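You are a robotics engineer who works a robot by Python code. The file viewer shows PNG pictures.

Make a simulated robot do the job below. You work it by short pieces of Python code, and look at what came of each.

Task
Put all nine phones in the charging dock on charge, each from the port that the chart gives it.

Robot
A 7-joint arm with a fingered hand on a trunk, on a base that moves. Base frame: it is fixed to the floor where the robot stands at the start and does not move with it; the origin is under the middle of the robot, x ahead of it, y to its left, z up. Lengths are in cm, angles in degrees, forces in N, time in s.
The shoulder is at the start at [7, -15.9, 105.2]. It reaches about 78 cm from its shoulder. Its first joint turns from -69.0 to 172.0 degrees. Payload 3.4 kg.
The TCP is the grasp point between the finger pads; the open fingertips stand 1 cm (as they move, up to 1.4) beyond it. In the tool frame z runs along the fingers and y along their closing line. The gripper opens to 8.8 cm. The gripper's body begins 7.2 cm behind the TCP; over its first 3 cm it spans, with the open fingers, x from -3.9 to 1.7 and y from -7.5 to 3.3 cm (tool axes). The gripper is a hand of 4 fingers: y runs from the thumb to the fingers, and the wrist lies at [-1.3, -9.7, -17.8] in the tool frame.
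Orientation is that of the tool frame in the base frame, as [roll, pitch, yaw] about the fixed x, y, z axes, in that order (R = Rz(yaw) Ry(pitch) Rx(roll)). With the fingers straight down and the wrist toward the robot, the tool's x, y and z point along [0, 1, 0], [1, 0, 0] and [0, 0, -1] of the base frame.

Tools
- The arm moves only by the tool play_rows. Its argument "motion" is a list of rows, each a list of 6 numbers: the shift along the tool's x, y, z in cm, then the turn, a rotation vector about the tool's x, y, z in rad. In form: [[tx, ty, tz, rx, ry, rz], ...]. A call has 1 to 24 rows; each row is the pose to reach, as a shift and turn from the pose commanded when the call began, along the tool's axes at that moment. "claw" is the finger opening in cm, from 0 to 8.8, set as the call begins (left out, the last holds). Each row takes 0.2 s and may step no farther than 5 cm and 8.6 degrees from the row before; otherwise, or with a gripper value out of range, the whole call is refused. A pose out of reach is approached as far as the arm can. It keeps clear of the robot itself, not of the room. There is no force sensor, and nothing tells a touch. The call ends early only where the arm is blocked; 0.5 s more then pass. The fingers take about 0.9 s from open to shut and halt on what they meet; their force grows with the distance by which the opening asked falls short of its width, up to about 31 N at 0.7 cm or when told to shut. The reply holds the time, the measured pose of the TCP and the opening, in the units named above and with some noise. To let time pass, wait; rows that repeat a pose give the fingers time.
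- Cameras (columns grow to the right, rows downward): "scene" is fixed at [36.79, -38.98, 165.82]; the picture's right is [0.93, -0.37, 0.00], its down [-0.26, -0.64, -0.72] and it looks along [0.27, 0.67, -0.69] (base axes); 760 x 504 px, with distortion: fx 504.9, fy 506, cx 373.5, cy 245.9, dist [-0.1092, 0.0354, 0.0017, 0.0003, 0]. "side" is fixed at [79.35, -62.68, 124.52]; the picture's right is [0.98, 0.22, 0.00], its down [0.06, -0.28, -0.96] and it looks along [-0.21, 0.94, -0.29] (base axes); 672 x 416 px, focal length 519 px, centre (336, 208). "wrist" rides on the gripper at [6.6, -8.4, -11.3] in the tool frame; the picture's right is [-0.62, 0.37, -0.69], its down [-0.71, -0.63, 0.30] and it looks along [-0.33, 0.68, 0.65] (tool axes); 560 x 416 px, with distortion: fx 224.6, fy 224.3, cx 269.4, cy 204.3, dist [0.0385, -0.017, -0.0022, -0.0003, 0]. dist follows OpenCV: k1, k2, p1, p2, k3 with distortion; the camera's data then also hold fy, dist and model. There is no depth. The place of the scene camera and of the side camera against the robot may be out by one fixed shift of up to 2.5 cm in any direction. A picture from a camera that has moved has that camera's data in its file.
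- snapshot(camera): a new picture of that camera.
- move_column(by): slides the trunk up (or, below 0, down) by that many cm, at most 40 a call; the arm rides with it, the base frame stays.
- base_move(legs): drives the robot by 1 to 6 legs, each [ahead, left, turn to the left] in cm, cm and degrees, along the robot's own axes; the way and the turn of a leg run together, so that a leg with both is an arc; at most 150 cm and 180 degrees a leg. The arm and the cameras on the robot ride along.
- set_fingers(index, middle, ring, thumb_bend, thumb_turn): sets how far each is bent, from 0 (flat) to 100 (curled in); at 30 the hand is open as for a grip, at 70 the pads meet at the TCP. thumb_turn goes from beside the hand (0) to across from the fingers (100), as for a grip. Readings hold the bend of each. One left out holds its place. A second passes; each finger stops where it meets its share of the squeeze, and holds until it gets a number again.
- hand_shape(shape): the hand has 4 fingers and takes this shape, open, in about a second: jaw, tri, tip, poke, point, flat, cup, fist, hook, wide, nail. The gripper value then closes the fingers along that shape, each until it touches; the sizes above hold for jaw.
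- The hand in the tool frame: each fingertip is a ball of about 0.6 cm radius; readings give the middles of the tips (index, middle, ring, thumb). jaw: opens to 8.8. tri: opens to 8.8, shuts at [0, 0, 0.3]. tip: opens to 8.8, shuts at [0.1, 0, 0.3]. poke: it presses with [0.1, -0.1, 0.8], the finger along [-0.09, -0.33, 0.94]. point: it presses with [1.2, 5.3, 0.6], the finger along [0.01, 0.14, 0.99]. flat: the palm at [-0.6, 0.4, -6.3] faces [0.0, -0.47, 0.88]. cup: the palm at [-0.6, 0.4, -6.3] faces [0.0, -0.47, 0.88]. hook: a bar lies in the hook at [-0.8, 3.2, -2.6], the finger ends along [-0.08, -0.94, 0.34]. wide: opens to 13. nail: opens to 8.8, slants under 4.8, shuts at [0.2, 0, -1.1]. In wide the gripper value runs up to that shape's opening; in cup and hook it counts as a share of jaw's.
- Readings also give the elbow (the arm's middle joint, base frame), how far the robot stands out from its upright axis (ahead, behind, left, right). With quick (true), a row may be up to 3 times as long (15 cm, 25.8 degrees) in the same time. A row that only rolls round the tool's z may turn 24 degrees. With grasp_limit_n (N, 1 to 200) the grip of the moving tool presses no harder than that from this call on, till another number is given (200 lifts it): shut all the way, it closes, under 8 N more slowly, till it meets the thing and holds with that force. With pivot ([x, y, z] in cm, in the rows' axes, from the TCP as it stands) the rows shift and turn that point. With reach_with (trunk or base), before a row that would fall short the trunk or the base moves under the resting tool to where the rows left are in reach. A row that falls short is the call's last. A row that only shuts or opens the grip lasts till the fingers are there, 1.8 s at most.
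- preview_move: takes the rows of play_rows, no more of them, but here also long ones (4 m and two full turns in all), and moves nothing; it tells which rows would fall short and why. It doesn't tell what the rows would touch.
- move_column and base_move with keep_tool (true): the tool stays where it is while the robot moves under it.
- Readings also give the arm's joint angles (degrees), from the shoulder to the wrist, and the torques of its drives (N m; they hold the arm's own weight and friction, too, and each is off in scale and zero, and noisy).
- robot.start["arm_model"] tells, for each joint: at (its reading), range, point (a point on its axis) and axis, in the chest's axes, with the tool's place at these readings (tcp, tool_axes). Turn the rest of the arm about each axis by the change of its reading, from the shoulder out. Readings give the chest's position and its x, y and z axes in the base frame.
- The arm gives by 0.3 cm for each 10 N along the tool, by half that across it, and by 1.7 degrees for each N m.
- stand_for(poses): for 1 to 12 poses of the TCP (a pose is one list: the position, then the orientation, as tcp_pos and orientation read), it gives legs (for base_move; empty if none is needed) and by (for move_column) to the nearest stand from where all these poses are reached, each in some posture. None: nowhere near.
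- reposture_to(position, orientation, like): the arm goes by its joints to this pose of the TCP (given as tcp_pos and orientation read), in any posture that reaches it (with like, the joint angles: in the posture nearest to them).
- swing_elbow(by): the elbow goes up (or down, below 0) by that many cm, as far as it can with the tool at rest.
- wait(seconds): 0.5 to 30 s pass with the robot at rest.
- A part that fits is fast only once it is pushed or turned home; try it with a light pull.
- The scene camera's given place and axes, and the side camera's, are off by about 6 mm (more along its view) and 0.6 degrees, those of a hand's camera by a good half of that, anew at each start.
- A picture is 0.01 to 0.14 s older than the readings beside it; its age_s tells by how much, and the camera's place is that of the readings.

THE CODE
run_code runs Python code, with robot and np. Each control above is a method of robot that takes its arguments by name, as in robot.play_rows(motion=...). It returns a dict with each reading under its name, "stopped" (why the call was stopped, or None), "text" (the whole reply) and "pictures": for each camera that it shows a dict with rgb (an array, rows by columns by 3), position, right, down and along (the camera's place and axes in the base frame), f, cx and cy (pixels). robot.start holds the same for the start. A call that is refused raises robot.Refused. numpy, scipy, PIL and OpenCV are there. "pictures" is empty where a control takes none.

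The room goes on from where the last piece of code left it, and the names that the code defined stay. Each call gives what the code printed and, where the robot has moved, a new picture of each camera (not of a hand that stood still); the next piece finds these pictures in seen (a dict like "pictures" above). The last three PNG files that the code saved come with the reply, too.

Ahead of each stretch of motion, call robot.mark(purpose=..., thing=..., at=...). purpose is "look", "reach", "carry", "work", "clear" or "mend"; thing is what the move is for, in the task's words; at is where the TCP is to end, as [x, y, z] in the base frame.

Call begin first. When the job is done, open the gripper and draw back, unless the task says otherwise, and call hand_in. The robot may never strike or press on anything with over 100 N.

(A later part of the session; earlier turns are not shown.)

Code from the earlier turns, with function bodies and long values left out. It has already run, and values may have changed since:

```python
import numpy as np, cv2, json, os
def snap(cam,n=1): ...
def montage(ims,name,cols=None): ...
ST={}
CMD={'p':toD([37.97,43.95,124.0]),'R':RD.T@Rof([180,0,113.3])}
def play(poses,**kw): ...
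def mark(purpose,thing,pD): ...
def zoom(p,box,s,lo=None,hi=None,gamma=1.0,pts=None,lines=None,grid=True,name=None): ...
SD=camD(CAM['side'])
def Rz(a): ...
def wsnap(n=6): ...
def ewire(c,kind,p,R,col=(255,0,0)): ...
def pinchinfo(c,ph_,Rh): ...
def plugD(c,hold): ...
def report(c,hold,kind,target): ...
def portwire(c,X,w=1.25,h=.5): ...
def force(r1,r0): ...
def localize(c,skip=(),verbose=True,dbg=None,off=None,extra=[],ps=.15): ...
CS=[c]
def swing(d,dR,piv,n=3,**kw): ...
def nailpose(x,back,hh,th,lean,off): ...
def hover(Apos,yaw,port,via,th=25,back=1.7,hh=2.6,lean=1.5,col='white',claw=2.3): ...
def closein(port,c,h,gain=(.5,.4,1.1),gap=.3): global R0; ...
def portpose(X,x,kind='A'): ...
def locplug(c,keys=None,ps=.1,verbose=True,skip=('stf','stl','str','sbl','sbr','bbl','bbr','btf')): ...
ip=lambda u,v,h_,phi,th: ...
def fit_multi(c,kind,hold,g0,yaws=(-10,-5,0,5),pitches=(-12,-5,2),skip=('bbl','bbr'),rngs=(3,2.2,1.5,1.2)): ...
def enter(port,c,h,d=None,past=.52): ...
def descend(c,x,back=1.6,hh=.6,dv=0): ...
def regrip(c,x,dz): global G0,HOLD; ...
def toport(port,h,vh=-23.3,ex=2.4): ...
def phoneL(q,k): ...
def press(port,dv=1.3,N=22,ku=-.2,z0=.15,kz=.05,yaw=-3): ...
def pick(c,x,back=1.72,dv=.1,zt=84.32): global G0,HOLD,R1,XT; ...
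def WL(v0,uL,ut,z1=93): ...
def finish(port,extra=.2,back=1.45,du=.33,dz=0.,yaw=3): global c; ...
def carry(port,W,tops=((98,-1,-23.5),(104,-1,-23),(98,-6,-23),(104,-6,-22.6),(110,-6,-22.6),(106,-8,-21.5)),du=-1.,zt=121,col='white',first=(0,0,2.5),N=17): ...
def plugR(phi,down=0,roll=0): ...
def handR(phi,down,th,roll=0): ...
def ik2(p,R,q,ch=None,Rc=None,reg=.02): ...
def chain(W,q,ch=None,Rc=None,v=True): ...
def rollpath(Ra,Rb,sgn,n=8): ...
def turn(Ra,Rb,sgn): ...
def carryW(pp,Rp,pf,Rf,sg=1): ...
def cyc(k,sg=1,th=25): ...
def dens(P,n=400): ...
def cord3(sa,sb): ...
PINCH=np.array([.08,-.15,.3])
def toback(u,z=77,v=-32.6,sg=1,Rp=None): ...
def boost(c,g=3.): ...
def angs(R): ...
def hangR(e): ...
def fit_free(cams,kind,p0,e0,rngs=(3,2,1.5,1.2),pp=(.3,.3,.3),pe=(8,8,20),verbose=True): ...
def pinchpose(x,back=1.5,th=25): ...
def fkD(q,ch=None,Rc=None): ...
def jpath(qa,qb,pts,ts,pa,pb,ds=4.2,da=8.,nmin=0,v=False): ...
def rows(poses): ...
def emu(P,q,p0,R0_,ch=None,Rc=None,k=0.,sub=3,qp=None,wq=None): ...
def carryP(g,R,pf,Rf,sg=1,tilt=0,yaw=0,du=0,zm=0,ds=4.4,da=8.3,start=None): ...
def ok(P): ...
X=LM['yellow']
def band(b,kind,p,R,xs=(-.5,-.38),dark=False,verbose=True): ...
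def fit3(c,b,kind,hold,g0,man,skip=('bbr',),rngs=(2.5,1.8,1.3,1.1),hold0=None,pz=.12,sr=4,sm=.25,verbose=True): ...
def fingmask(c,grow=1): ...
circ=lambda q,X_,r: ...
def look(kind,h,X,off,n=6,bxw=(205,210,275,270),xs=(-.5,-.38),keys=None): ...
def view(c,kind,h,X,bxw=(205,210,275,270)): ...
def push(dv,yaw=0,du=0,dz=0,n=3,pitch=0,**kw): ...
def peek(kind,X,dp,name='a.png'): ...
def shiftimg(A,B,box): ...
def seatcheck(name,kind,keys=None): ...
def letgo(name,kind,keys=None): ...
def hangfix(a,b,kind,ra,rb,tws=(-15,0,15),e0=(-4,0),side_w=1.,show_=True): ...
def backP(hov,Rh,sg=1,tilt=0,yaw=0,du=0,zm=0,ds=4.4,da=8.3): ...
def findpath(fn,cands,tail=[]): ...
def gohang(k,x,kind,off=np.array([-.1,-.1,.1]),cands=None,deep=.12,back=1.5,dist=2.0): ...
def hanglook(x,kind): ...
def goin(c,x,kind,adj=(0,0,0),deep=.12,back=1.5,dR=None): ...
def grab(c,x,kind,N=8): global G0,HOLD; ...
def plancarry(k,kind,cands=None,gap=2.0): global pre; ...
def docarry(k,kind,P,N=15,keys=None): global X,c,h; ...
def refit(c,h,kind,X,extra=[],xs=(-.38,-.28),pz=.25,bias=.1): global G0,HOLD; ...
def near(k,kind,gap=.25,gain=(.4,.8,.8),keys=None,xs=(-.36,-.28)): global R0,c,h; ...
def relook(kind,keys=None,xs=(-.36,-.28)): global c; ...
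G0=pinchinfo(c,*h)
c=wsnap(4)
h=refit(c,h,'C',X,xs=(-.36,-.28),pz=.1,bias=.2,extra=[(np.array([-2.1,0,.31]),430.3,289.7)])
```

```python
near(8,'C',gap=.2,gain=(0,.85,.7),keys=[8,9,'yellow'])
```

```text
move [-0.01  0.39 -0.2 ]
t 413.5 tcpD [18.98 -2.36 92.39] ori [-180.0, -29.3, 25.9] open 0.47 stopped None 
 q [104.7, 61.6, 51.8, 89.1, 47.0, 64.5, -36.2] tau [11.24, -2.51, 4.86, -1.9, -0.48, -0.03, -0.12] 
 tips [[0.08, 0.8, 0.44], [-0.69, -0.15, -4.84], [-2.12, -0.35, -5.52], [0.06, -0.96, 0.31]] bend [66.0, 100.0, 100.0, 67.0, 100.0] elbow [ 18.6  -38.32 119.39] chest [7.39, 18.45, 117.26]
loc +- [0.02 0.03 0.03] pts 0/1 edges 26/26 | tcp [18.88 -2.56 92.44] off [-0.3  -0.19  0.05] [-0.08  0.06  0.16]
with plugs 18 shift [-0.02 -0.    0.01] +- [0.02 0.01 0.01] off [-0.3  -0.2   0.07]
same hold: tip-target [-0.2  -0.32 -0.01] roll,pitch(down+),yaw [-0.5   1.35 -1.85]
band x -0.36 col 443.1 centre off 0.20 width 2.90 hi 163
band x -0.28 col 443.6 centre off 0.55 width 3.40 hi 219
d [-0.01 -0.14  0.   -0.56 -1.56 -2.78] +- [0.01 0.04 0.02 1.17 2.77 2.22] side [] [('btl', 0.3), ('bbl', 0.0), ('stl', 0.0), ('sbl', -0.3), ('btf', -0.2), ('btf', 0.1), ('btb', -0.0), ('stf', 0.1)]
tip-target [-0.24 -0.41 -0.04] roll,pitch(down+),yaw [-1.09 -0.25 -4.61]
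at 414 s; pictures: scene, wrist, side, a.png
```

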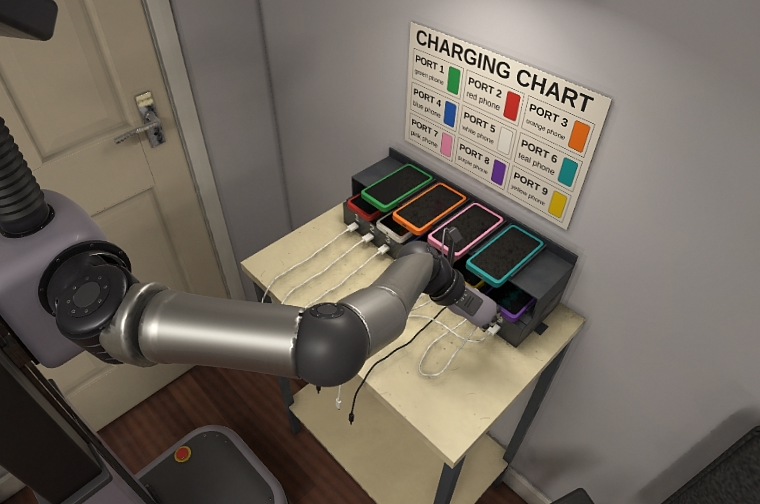

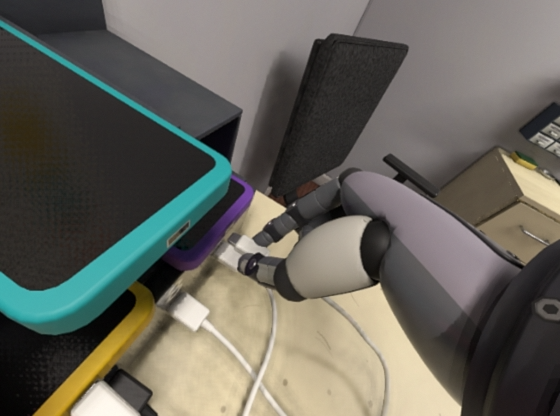

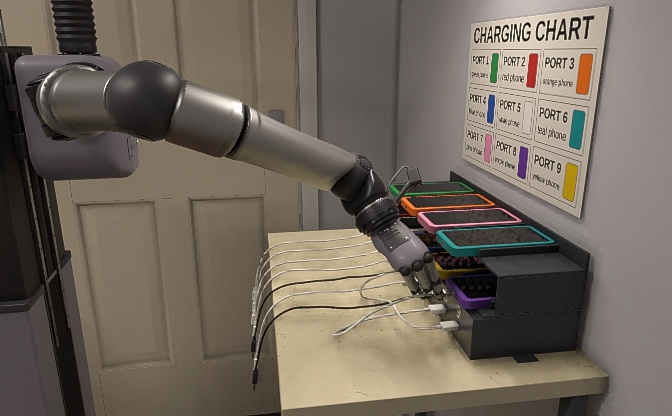

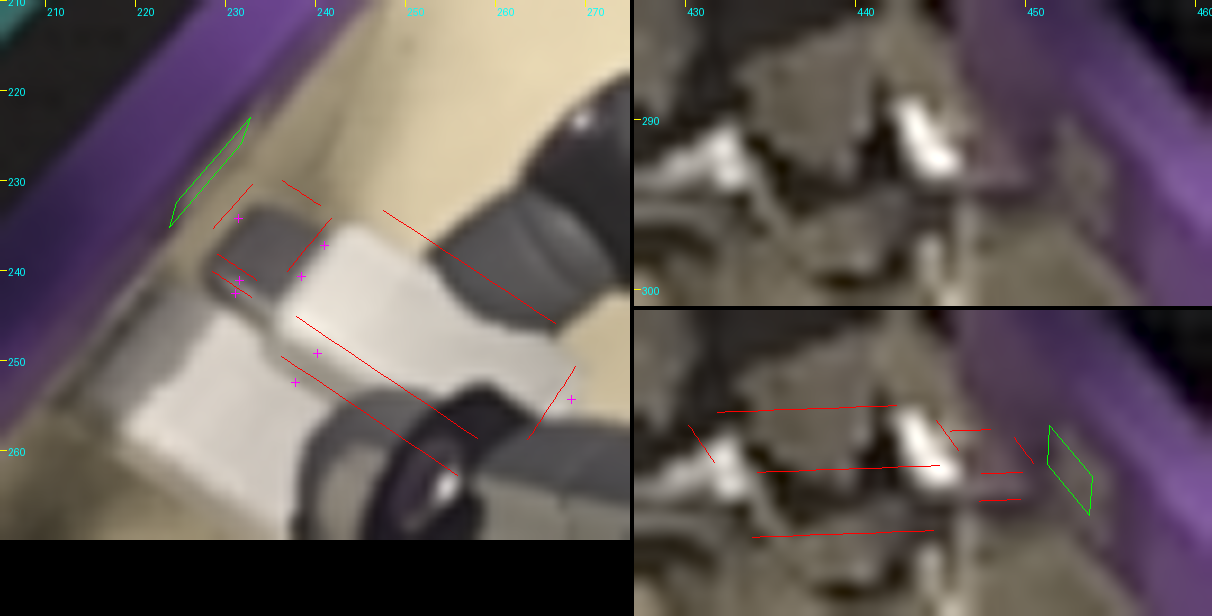

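```python
h0=fit_multi(c,'C',h,G0,yaws=(-3,3,8),pitches=(-8,-3,2),skip=('bbr',),rngs=(4,3,2,1.5,1.2));report(c,h0,'C',X)
h=h0;b=c['side']
h=refit(c,h,'C',X,xs=(-.2,-.15),pz=.2,bias=.2,extra=[(np.array([-2.1,0,.31]),432.3,292.0)])
montage([zoom(b,(417,282,457,302),28,gamma=.75),zoom(b,(417,282,457,302),28,gamma=.75,lines=ewire(b,'C',*plugD(c,h))+[portwire(b,X,.97,.35)])],'b.png',1)
```

```text
multi score 7.3 of 8 turn from hold [-3.42  0.3   4.95] tip [1.71 0.1  1.39]
tip-target [-0.36 -0.4  -0.11] roll,pitch(down+),yaw [-3.78  1.83  3.09]
band x -0.2 col 443.4 centre off 0.15 width 3.20 hi 212
band x -0.15 col 443.7 centre off 0.45 width 3.60 hi 214
d [-0.    0.01  0.06  1.14 -2.34  0.35] +- [0.01 0.03 0.03 2.05 1.42 1.27] side [ 0.19 -0.12 -0.06] [('btl', 0.0), ('bbl', -0.1), ('stl', -0.1), ('sbl', 0.2), ('str', 0.2), ('btf', 0.1), ('btf', -0.2), ('stf', 0.0)]
tip-target [-0.37 -0.39 -0.09] roll,pitch(down+),yaw [-2.64 -0.48  3.57]
[[-1.22 -0.73 -0.  ]
 [-1.33  1.02  0.18]]
at 414 s; pictures: a.png, b.png
```

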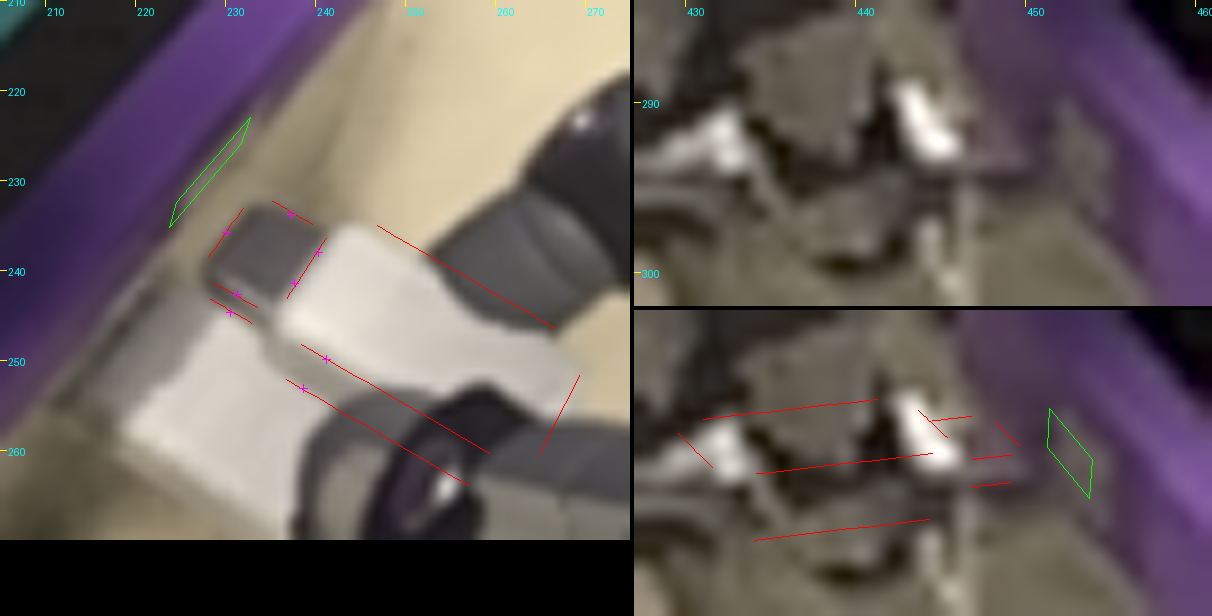

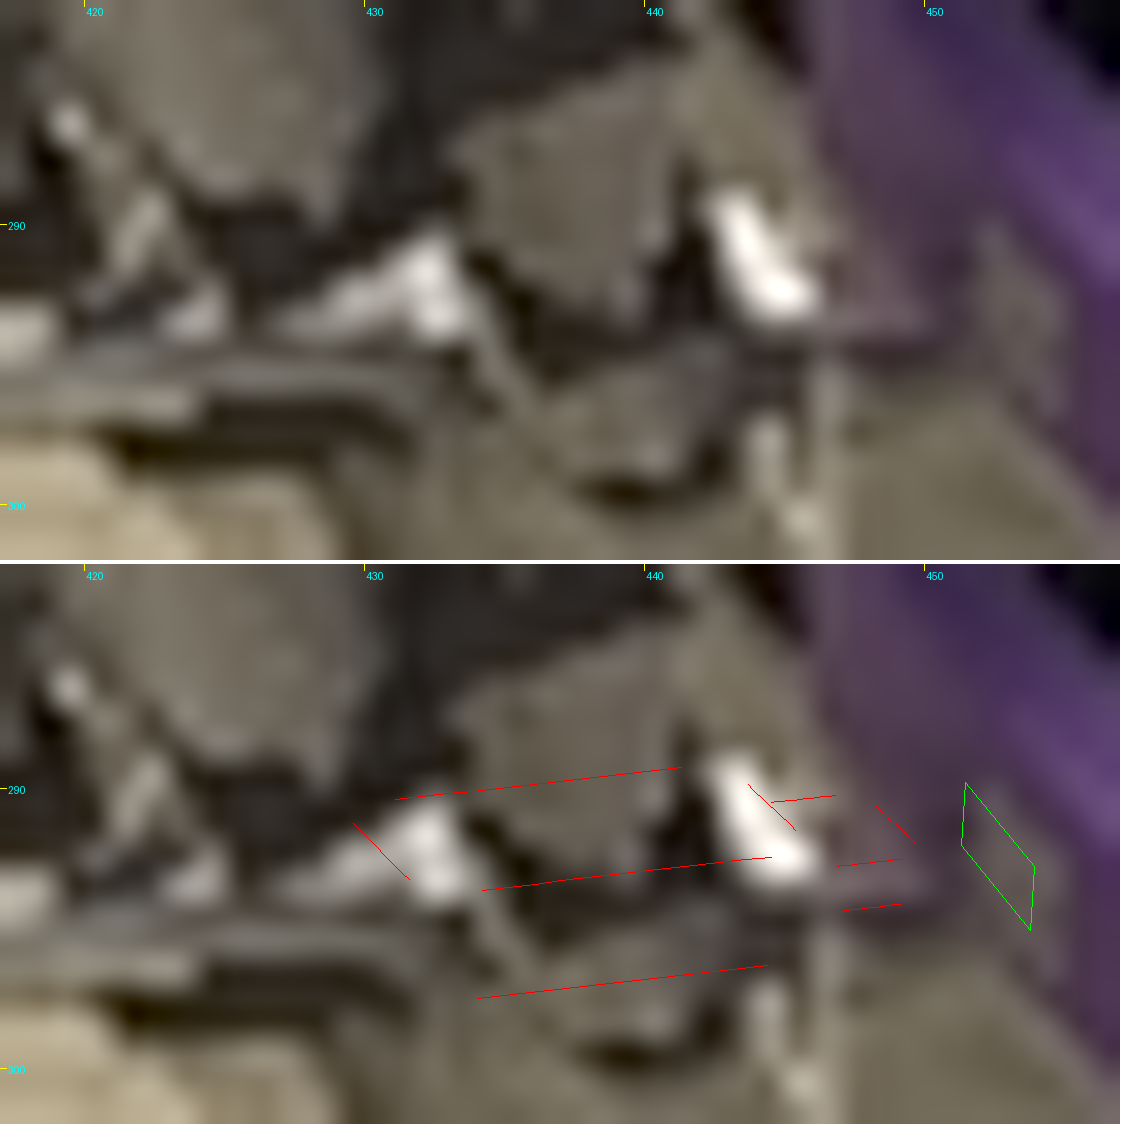

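```python
near(8,'C',gap=.12,gain=(.5,.5,1.3),keys=[8,9,'yellow'],xs=(-.22,-.15))
```

```text
move [0.2  0.27 0.1 ]
t 414.4 tcpD [19.14 -2.16 92.7 ] ori [-178.4, -29.3, 20.6] open 0.47 stopped None 
 q [104.2, 59.8, 52.5, 86.6, 50.1, 66.5, -34.3] tau [11.86, -2.35, 5.15, -2.0, -0.39, 0.16, -0.13] 
 tips [[0.08, 0.8, 0.44], [-0.69, -0.15, -4.84], [-2.12, -0.35, -5.52], [-0.02, -0.98, 0.22]] bend [66.0, 100.0, 100.0, 67.0, 100.0] elbow [ 18.14 -37.95 119.63] chest [7.4, 18.47, 117.26]
loc +- [0.03 0.02 0.03] pts 1/1 edges 20/23 | tcp [19.2  -2.26 92.44] off [-0.17 -0.16 -0.06] [0.08 0.07 0.27]
with plugs 16 shift [-0.   -0.01  0.01] +- [0.02 0.01 0.01] off [-0.18 -0.16 -0.05]
same hold: tip-target [ 0.11 -0.08 -0.12] roll,pitch(down+),yaw [-1.2  -0.43 -0.95]
band x -0.22 col 446.4 centre off -0.30 width 4.10 hi 206
band x -0.15 col 446.8 centre off -0.15 width 3.80 hi 200
d [-0.04 -0.02  0.    0.4  -0.29 -0.29] +- [0.01 0.03 0.02 1.01 3.07 1.94] side [] [('btl', -0.1), ('bbl', 0.2), ('stl', -0.0), ('sbl', -0.1), ('str', 0.1), ('btf', 0.0), ('btf', 0.0), ('stf', -0.0)]
tip-target [ 0.08 -0.1  -0.09] roll,pitch(down+),yaw [-0.79 -0.73 -1.23]
at 414 s; pictures: scene, wrist, side, a.png
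```

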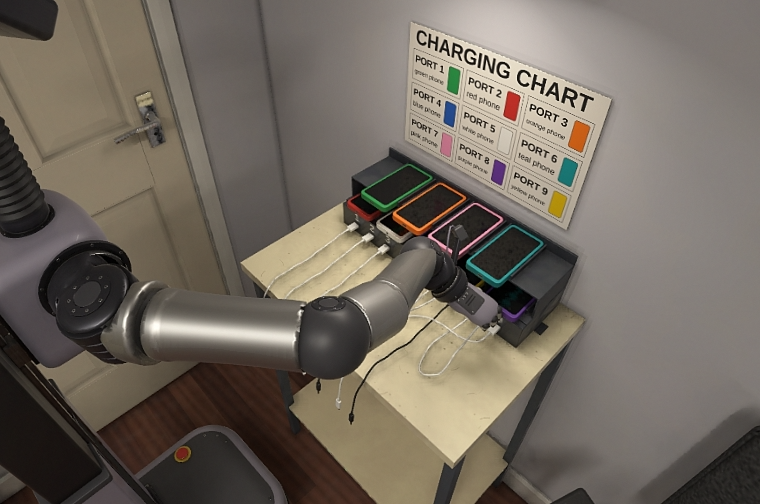

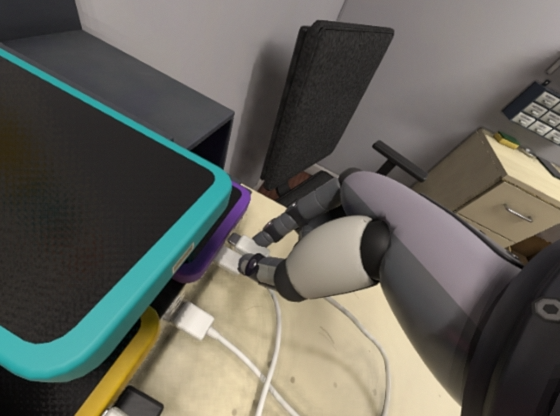

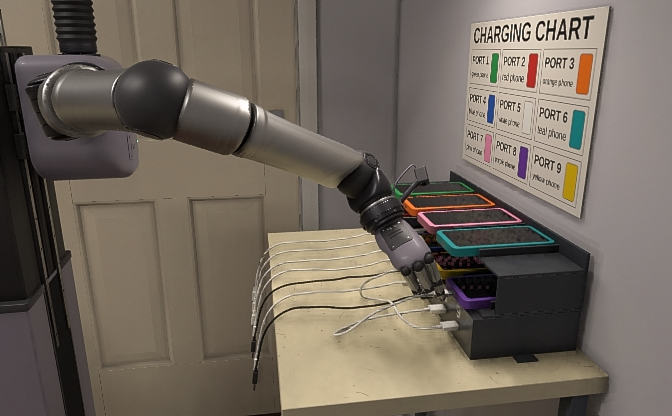

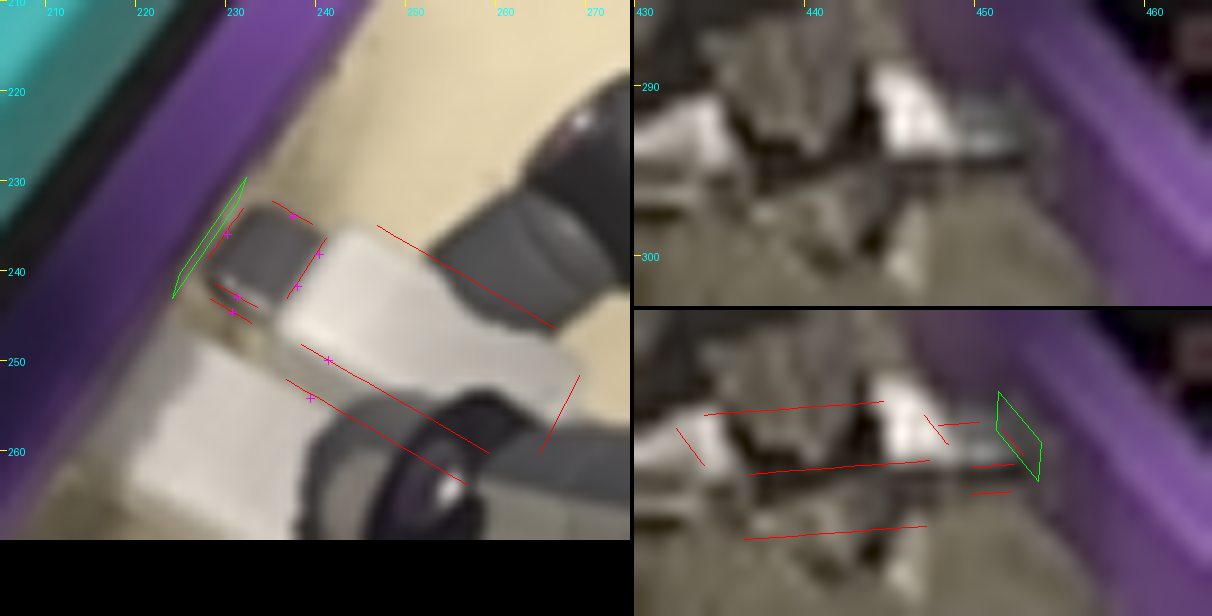

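```python
R0=dict(ST);p0=CMD['p'].copy();R_=CMD['R'].copy()
play([(p0+[-.05,.08,.05],R_),(p0+[-.05,.3,.05],R_),(p0+[-.06,.55,.05],R_)]);print('F',force(ST,R0),'adv',ST['p']-R0['p'],ST['fingertips'])
c1=peek('C',X,.2)
```

```text
F [-0.11  4.8  -1.41] adv [ 0.1   0.27 -0.16] [[0.08, 0.8, 0.44], [-0.69, -0.15, -4.84], [-2.12, -0.35, -5.52], [-0.08, -0.94, 0.17]]
at 415 s; pictures: scene, wrist, side, a.png
```

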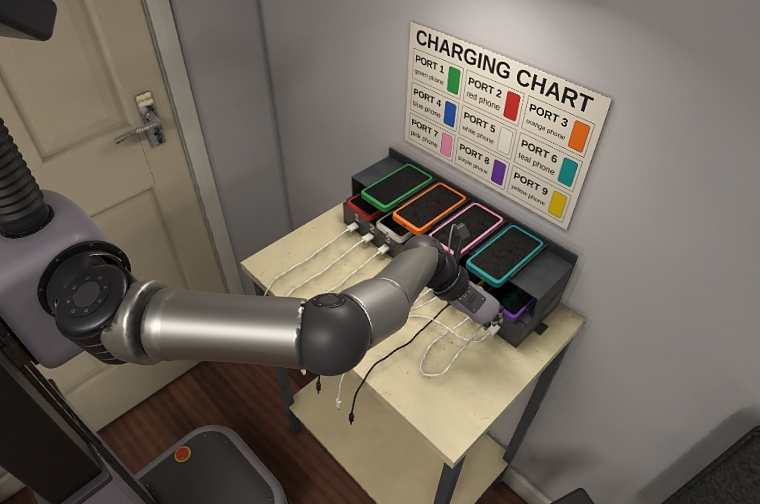

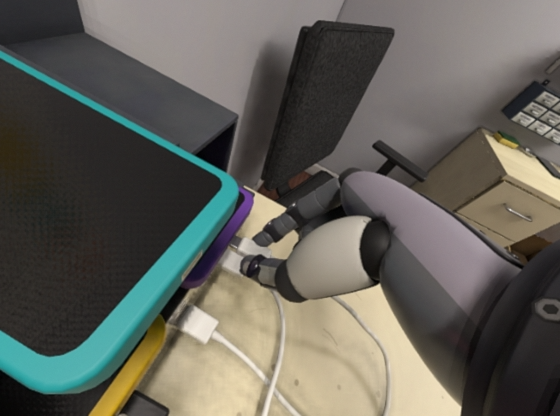

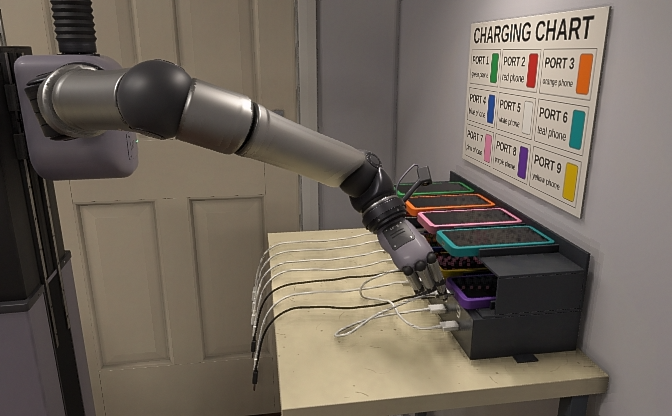

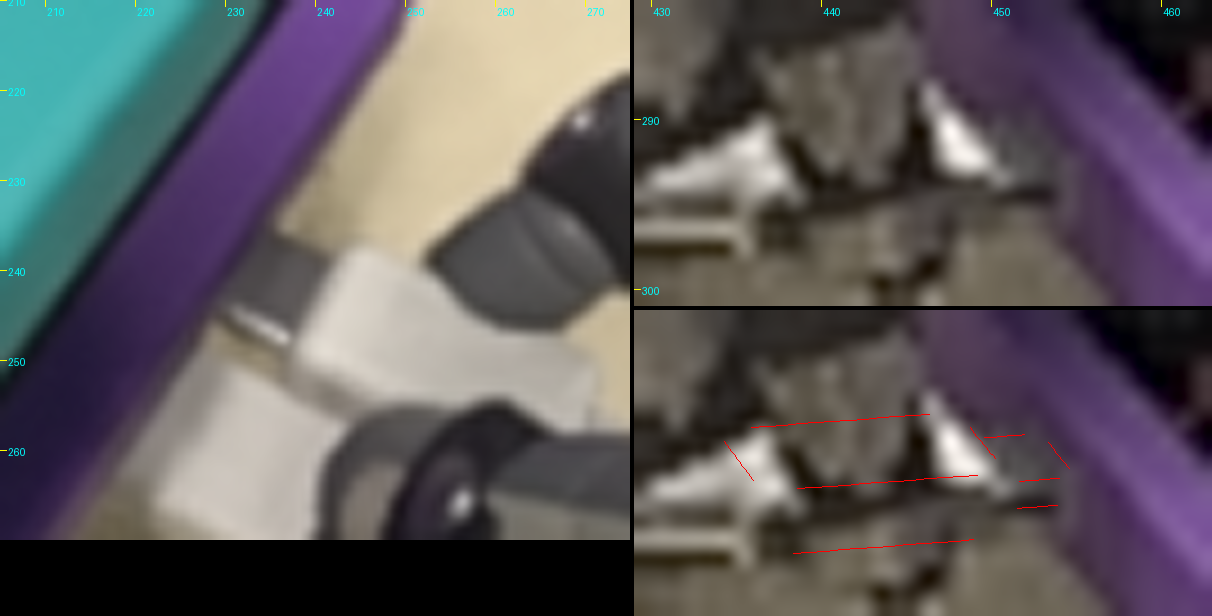

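```python
hprev=h;relook('C',[8,9,'yellow'],xs=(-.2,-.15))
h0=fit_multi(c,'C',hprev,G0,yaws=(0,5,10),pitches=(-6,0,6),skip=('bbr','stf'),rngs=(4,3,2,1.5,1.2));report(c,h0,'C',X);b=c['side']
man=[(p_,col,row-.2) for p_,col,row in band(b,'C',*plugD(c,h0),xs=(-.2,-.15))]+[(np.array([-2.1,0,.31]),436.3,292.3)]
h1=fit3(c,b,'C',h0,pinchinfo(c,*h0),man,hold0=h0,pz=.2,skip=('bbr','stf'));report(c,h1,'C',X);view(c,'C',h1,X)
```

```text
loc +- [0.01 0.01 0.01] pts 1/1 edges 14/17 | tcp [19.25 -1.89 92.46] off [-0.06 -0.34 -0.08] [0.06 0.14 0.09]
with plugs 13 shift [ 0.02 -0.01  0.01] +- [0.02 0.01 0.01] off [-0.07 -0.34 -0.08]
same hold: tip-target [ 0.16  0.29 -0.1 ] roll,pitch(down+),yaw [-1.03 -0.41 -1.09]
band x -0.2 col 449.2 centre off 0.20 width 2.30 hi 166
band x -0.15 col 449.5 centre off 0.45 width 2.00 hi 148
d [ 0.02 -0.16  0.01  0.38 12.25 -9.24] +- [0.05 0.03 0.02 1.01 4.85 3.18] side [] [('btl', 0.0), ('bbl', 0.0), ('stl', -0.2), ('sbl', -0.3), ('btr', 0.9), ('str', 1.0), ('btf', -0.0), ('stf', 0.1)]
tip-target [ 0.32  0.08 -0.48] roll,pitch(down+),yaw [ -1.59  11.65 -10.64]
multi score 7.4 of 9 turn from hold [-0.36 -1.9   5.34] tip [ 1.58 -0.09  1.32]
tip-target [-0.02  0.13 -0.12] roll,pitch(down+),yaw [-1.52 -2.19  4.29]
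band x -0.2 col 447.7 centre off -0.60 width 3.10 hi 202
band x -0.15 col 448.1 centre off -0.35 width 3.00 hi 197
d [-0.01 -0.04 -0.09 -0.33  0.03  0.1 ] +- [0.   0.01 0.02 0.   0.   0.  ] side [ 0.06 -0.19  0.54] [('btl', 0.1), ('bbl', -0.2), ('stl', -0.0), ('sbl', -0.1), ('str', 0.2), ('btf', 0.0), ('btf', 0.0), ('btb', -0.1)]
tip-target [-0.07  0.13 -0.03] roll,pitch(down+),yaw [-1.85 -2.16  4.39]
at 415 s; pictures: a.png
```

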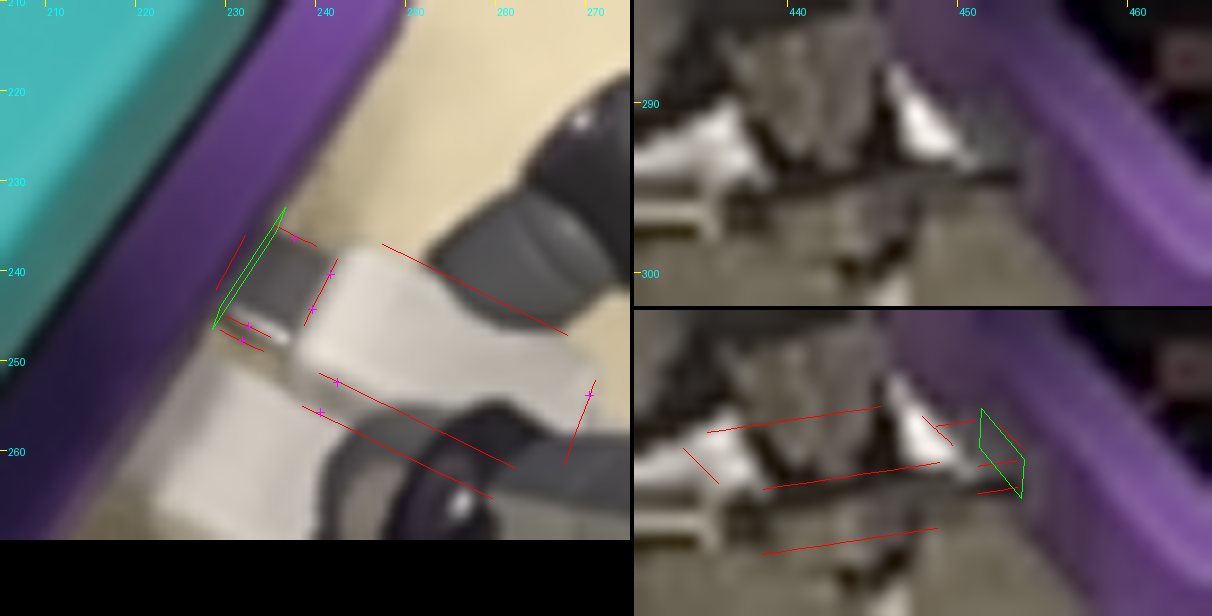

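```python
h=h1;HOLD=h;G0=pinchinfo(c,*h)
tipc=CMD['p']+CMD['R']@(h[0]+h[1][:,0]*.66)+[0,-.2,0]
swing([.03,0,.04],Rz(-6.5),tipc,n=4);print('F',force(ST,R0),'adv',ST['p']-R0['p'],ST['fingertips'])
def pose_now(kind='C',keys=None,xs=(-.25,-.18),yaws=(-5,0,5),pitches=(-5,0,5),skip=('bbr','stf'),extra=[]):
    global c,h,HOLD,G0
    c=localize(wsnap(6),off=c['off'])
    if keys: c=locplug(c,keys=keys)
    b=dict(SD);s=snap('side',10);b['avg']=s['avg'];b['rgb']=s['rgb'];b.pop('_f32',None);c['side']=b;CS.append(c)
    h0=fit_multi(c,kind,h,G0,yaws=yaws,pitches=pitches,skip=skip,rngs=(4,3,2,1.5,1.2));report(c,h0,kind,X)
    man=[(p_,col,row-.2) for p_,col,row in band(b,kind,*plugD(c,h0),xs=xs)] if xs else []
    h=fit3(c,b,kind,h0,pinchinfo(c,*h0),man+extra,hold0=h0,pz=.12,skip=skip,verbose=False);HOLD=h;G0=pinchinfo(c,*h);view(c,kind,h,X);return report(c,h,kind,X)
pose_now(keys=[8,9,'yellow'])
```

```text
F [ 0.42  4.18 -0.4 ] adv [-0.08  0.31  0.05] [[0.08, 0.8, 0.44], [-0.69, -0.15, -4.84], [-2.12, -0.35, -5.52], [-0.05, -0.96, 0.31]]
loc +- [0.01 0.01 0.01] pts 1/1 edges 15/15 | tcp [19.08 -1.9  92.56] off [-0.06 -0.35 -0.02] [-0.19  0.26  0.19]
with plugs 15 shift [ 0.01 -0.    0.01] +- [0.01 0.01 0.01] off [-0.06 -0.35 -0.02]
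multi score 8.4 of 9 turn from hold [1.28 7.47 1.04] tip [ 1.5  -0.15  1.39]
tip-target [-0.02  0.08 -0.12] roll,pitch(down+),yaw [-0.47  5.61 -1.17]
band x -0.25 col 447.2 centre off -0.10 width 3.90 hi 186
band x -0.18 col 447.7 centre off -0.05 width 3.80 hi 176
tip-target [-0.06  0.09 -0.08] roll,pitch(down+),yaw [0.01 5.41 0.22]
at 416 s; pictures: scene, wrist, side, a.png
```

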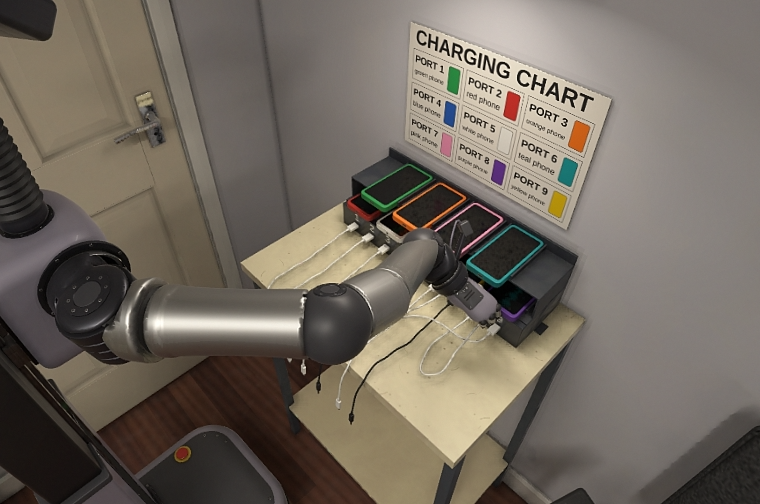

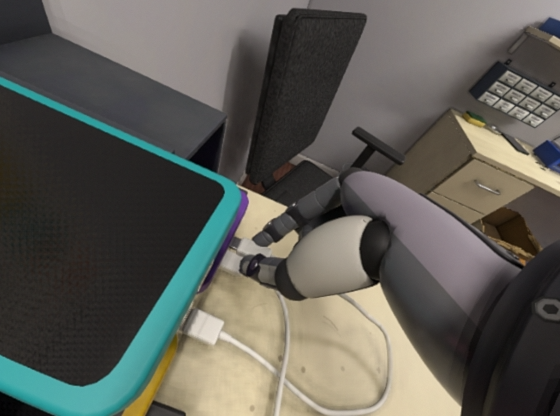

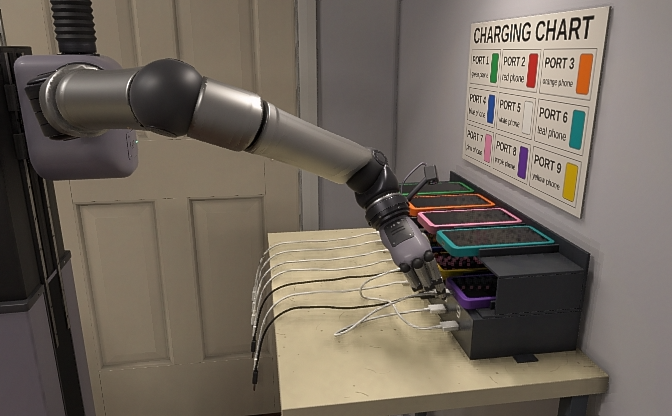

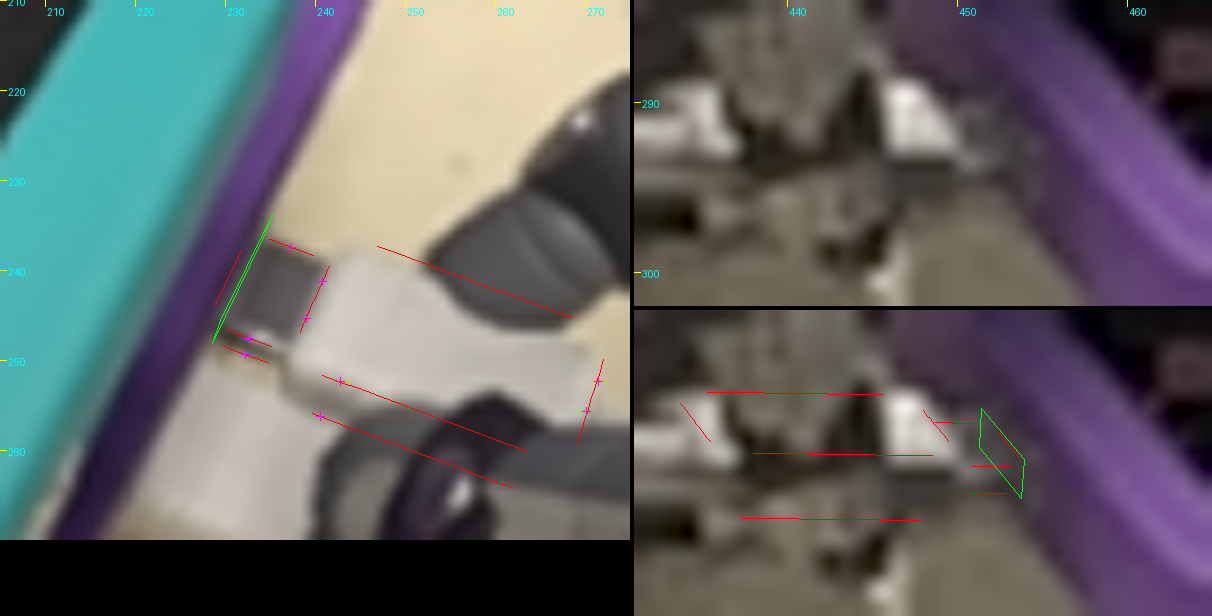

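```python
p0=CMD['p'].copy();R_=CMD['R'].copy();tipc=p0+R_@(h[0]+h[1][:,0]*.66)+[0,-.2,0]
play([(p0+[0,0,-.1],R_),(p0+[0,-.05,-.1],R_)],claw=0,grasp_limit_n=8)
swing([0,-.48,.06],Rz(2.5),tipc,n=3);print('F',force(ST,R0),'adv',ST['p']-R0['p'],ST['fingertips'])
pose_now(keys=[8,9,'yellow'],skip=('bbr',),xs=(-.25,-.18))
```

```text
F [ 0.5  -0.29  0.79] adv [0.01 0.02 0.03] [[0.13, 0.82, 0.34], [-0.69, -0.15, -4.84], [-2.12, -0.35, -5.52], [0.31, -1.03, 0.28]]
loc +- [0.02 0.01 0.02] pts 1/1 edges 15/15 | tcp [19.19 -2.21 92.51] off [-0.03 -0.13 -0.03] [ 0.04  0.2  -0.19]
with plugs 14 shift [ 0.01 -0.    0.01] +- [0.01 0.01 0.01] off [-0.04 -0.13 -0.03]
multi score 6.7 of 7 turn from hold [ 1.25  0.74 -6.65] tip [ 1.7  -0.01  1.35]
tip-target [ 0.16 -0.07 -0.04] roll,pitch(down+),yaw [ 0.55  5.94 -4.36]
band x -0.25 col 446.6 centre off 0.20 width 4.10 hi 184
band x -0.18 col 447.1 centre off 0.25 width 3.80 hi 189
tip-target [ 0.16 -0.07 -0.04] roll,pitch(down+),yaw [ 0.51  5.14 -5.34]
at 418 s; pictures: scene, wrist, side, a.png
```

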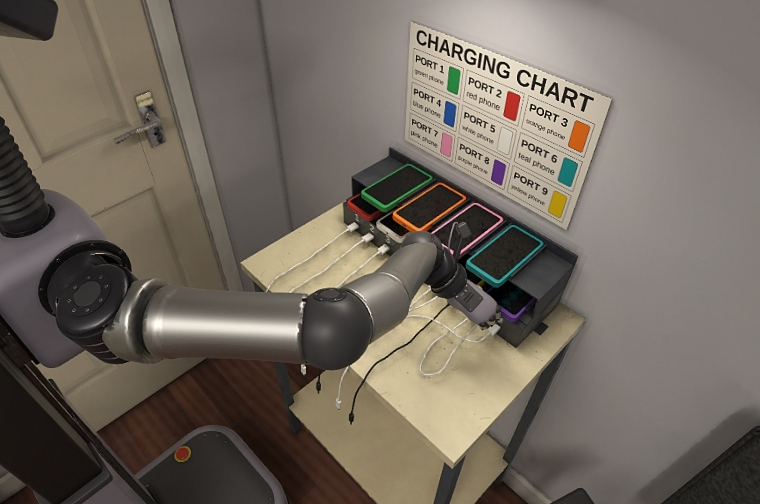

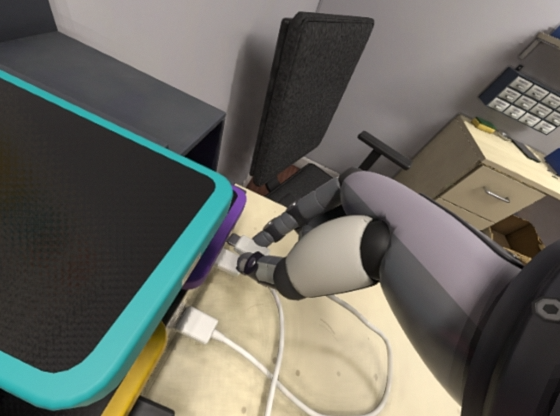

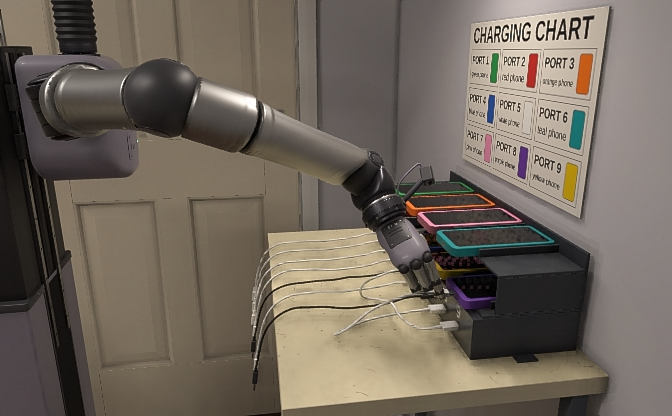

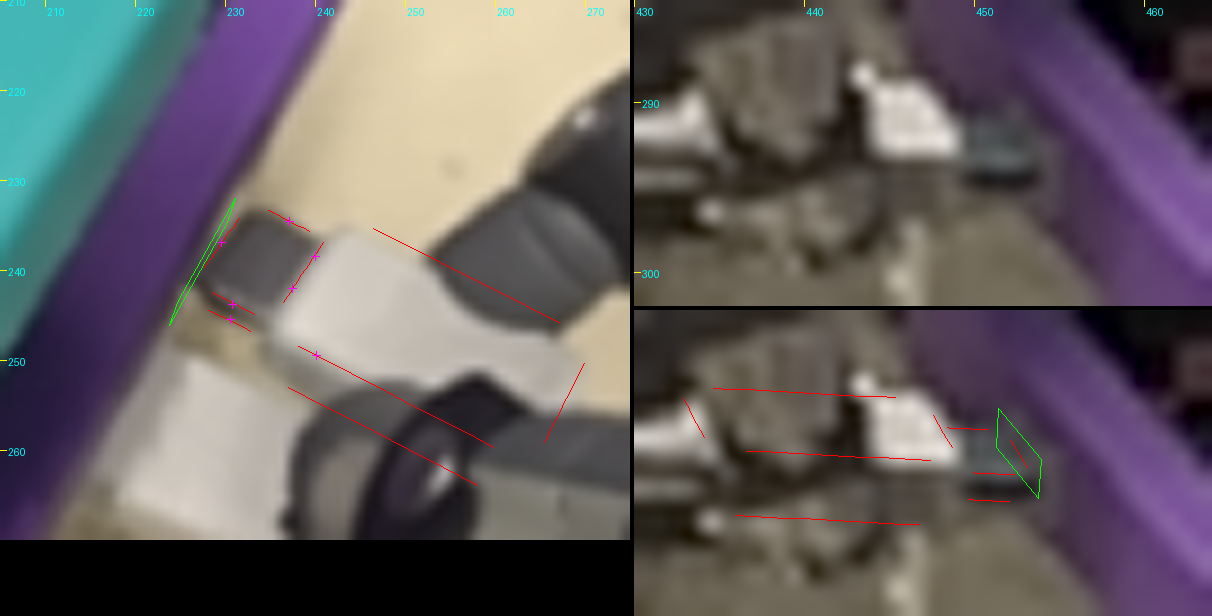

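```python
def wiggle(du,dz,v0,v1,n=11,az=.08,au=.05,per=6.,yaw=0):
    p0=CMD['p'].copy();R_=CMD['R'].copy();P=[(p0+[du,v0*.6,dz],R_)];piv=p0+R_@PINCH
    for i in range(n):
        t=i/(n-1);ph_=2*np.pi*i/per;am=min(1,(n-1-i)/2.);Q=Rz(yaw*t)
        P.append((piv+Q@(p0-piv)+[du+am*au*np.sin(ph_+np.pi/2)*min(1,i/2),v0+(v1-v0)*t,dz+am*az*np.sin(ph_)],Q@R_))
    play(P);print('F',force(ST,R0),'adv',ST['p']-R0['p'],ST['fingertips'][0],ST['fingertips'][3])
R0=dict(ST);wiggle(-.13,0.0,.1,.58)
pose_now(keys=[8,9,'yellow'],xs=(-.25,-.18),yaws=(0,4,8))
```

```text
F [-0.83  4.54 -1.98] adv [-0.1   0.3  -0.05] [0.09, 0.9, 0.36] [0.0, -0.96, 0.31]
loc +- [0.02 0.01 0.02] pts 1/1 edges 15/17 | tcp [19.07 -1.91 92.51] off [-0.02 -0.41 -0.03] [ 0.07  0.22 -0.27]
with plugs 14 shift [ 0.01 -0.    0.01] +- [0.01 0.01 0.01] off [-0.03 -0.41 -0.03]
multi score 7.6 of 9 turn from hold [-2.8  -0.51 -1.52] tip [1.54 0.12 1.36]
tip-target [ 0.16  0.08 -0.13] roll,pitch(down+),yaw [-2.4   4.6  -6.94]
band x -0.25 col 447.4 centre off -0.35 width 4.00 hi 188
band x -0.18 col 447.9 centre off -0.20 width 3.90 hi 186
tip-target [ 0.1   0.1  -0.02] roll,pitch(down+),yaw [-0.93  0.59 -5.74]
at 421 s; pictures: scene, wrist, side, a.png
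```

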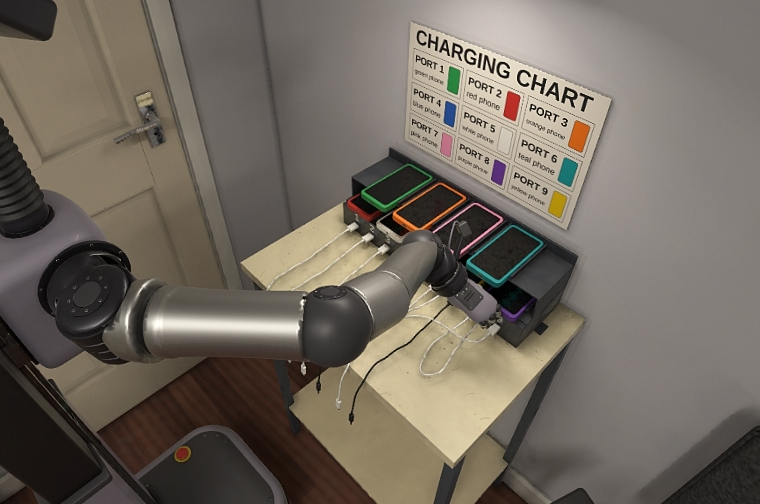

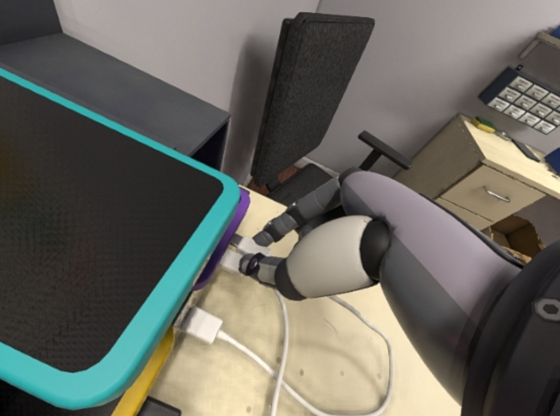

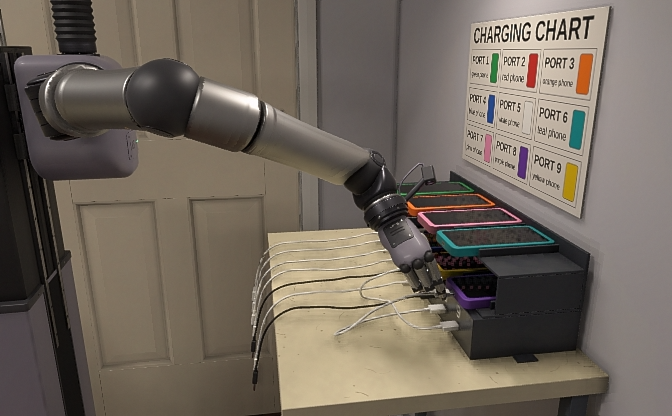

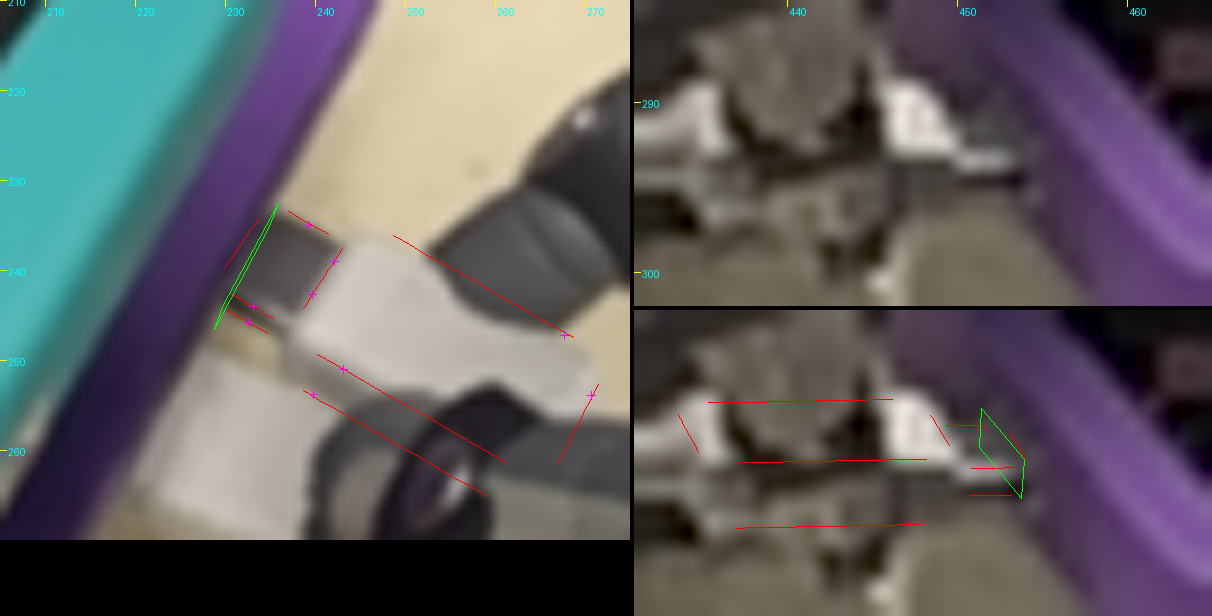

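```python
push(.33,yaw=0,du=.03,dz=.0,n=3,claw=0,grasp_limit_n=9.5)
pose_now(keys=[8,9,'yellow'],xs=(-.25,-.18),yaws=(0,4,8))
```

```text
F [-1.94  7.95 -2.36] adv [ 0.01  0.5  -0.16] open 0.52 tips [0.23, 0.88, 0.41] [-0.18, -0.9, 0.22]
loc +- [0.01 0.01 0.01] pts 1/1 edges 15/15 | tcp [19.28 -1.73 92.51] off [ 0.16 -0.56 -0.03] [-0.    0.19 -0.2 ]
with plugs 14 shift [ 0.01 -0.    0.01] +- [0.01 0.01 0.01] off [ 0.15 -0.56 -0.03]
multi score 8.2 of 11 turn from hold [ 0.31 -0.46  8.94] tip [ 1.5  -0.19  1.19]
tip-target [0.06 0.17 0.01] roll,pitch(down+),yaw [-0.57  0.32  3.29]
band x -0.25 col 448.0 centre off 2.40 width 0.10 hi 37
band x -0.18 col 448.5 centre off 0.40 width 0.90 hi 46
tip-target [ 0.1   0.16 -0.06] roll,pitch(down+),yaw [0.19 1.16 2.46]
at 422 s; pictures: scene, wrist, side, a.png
```

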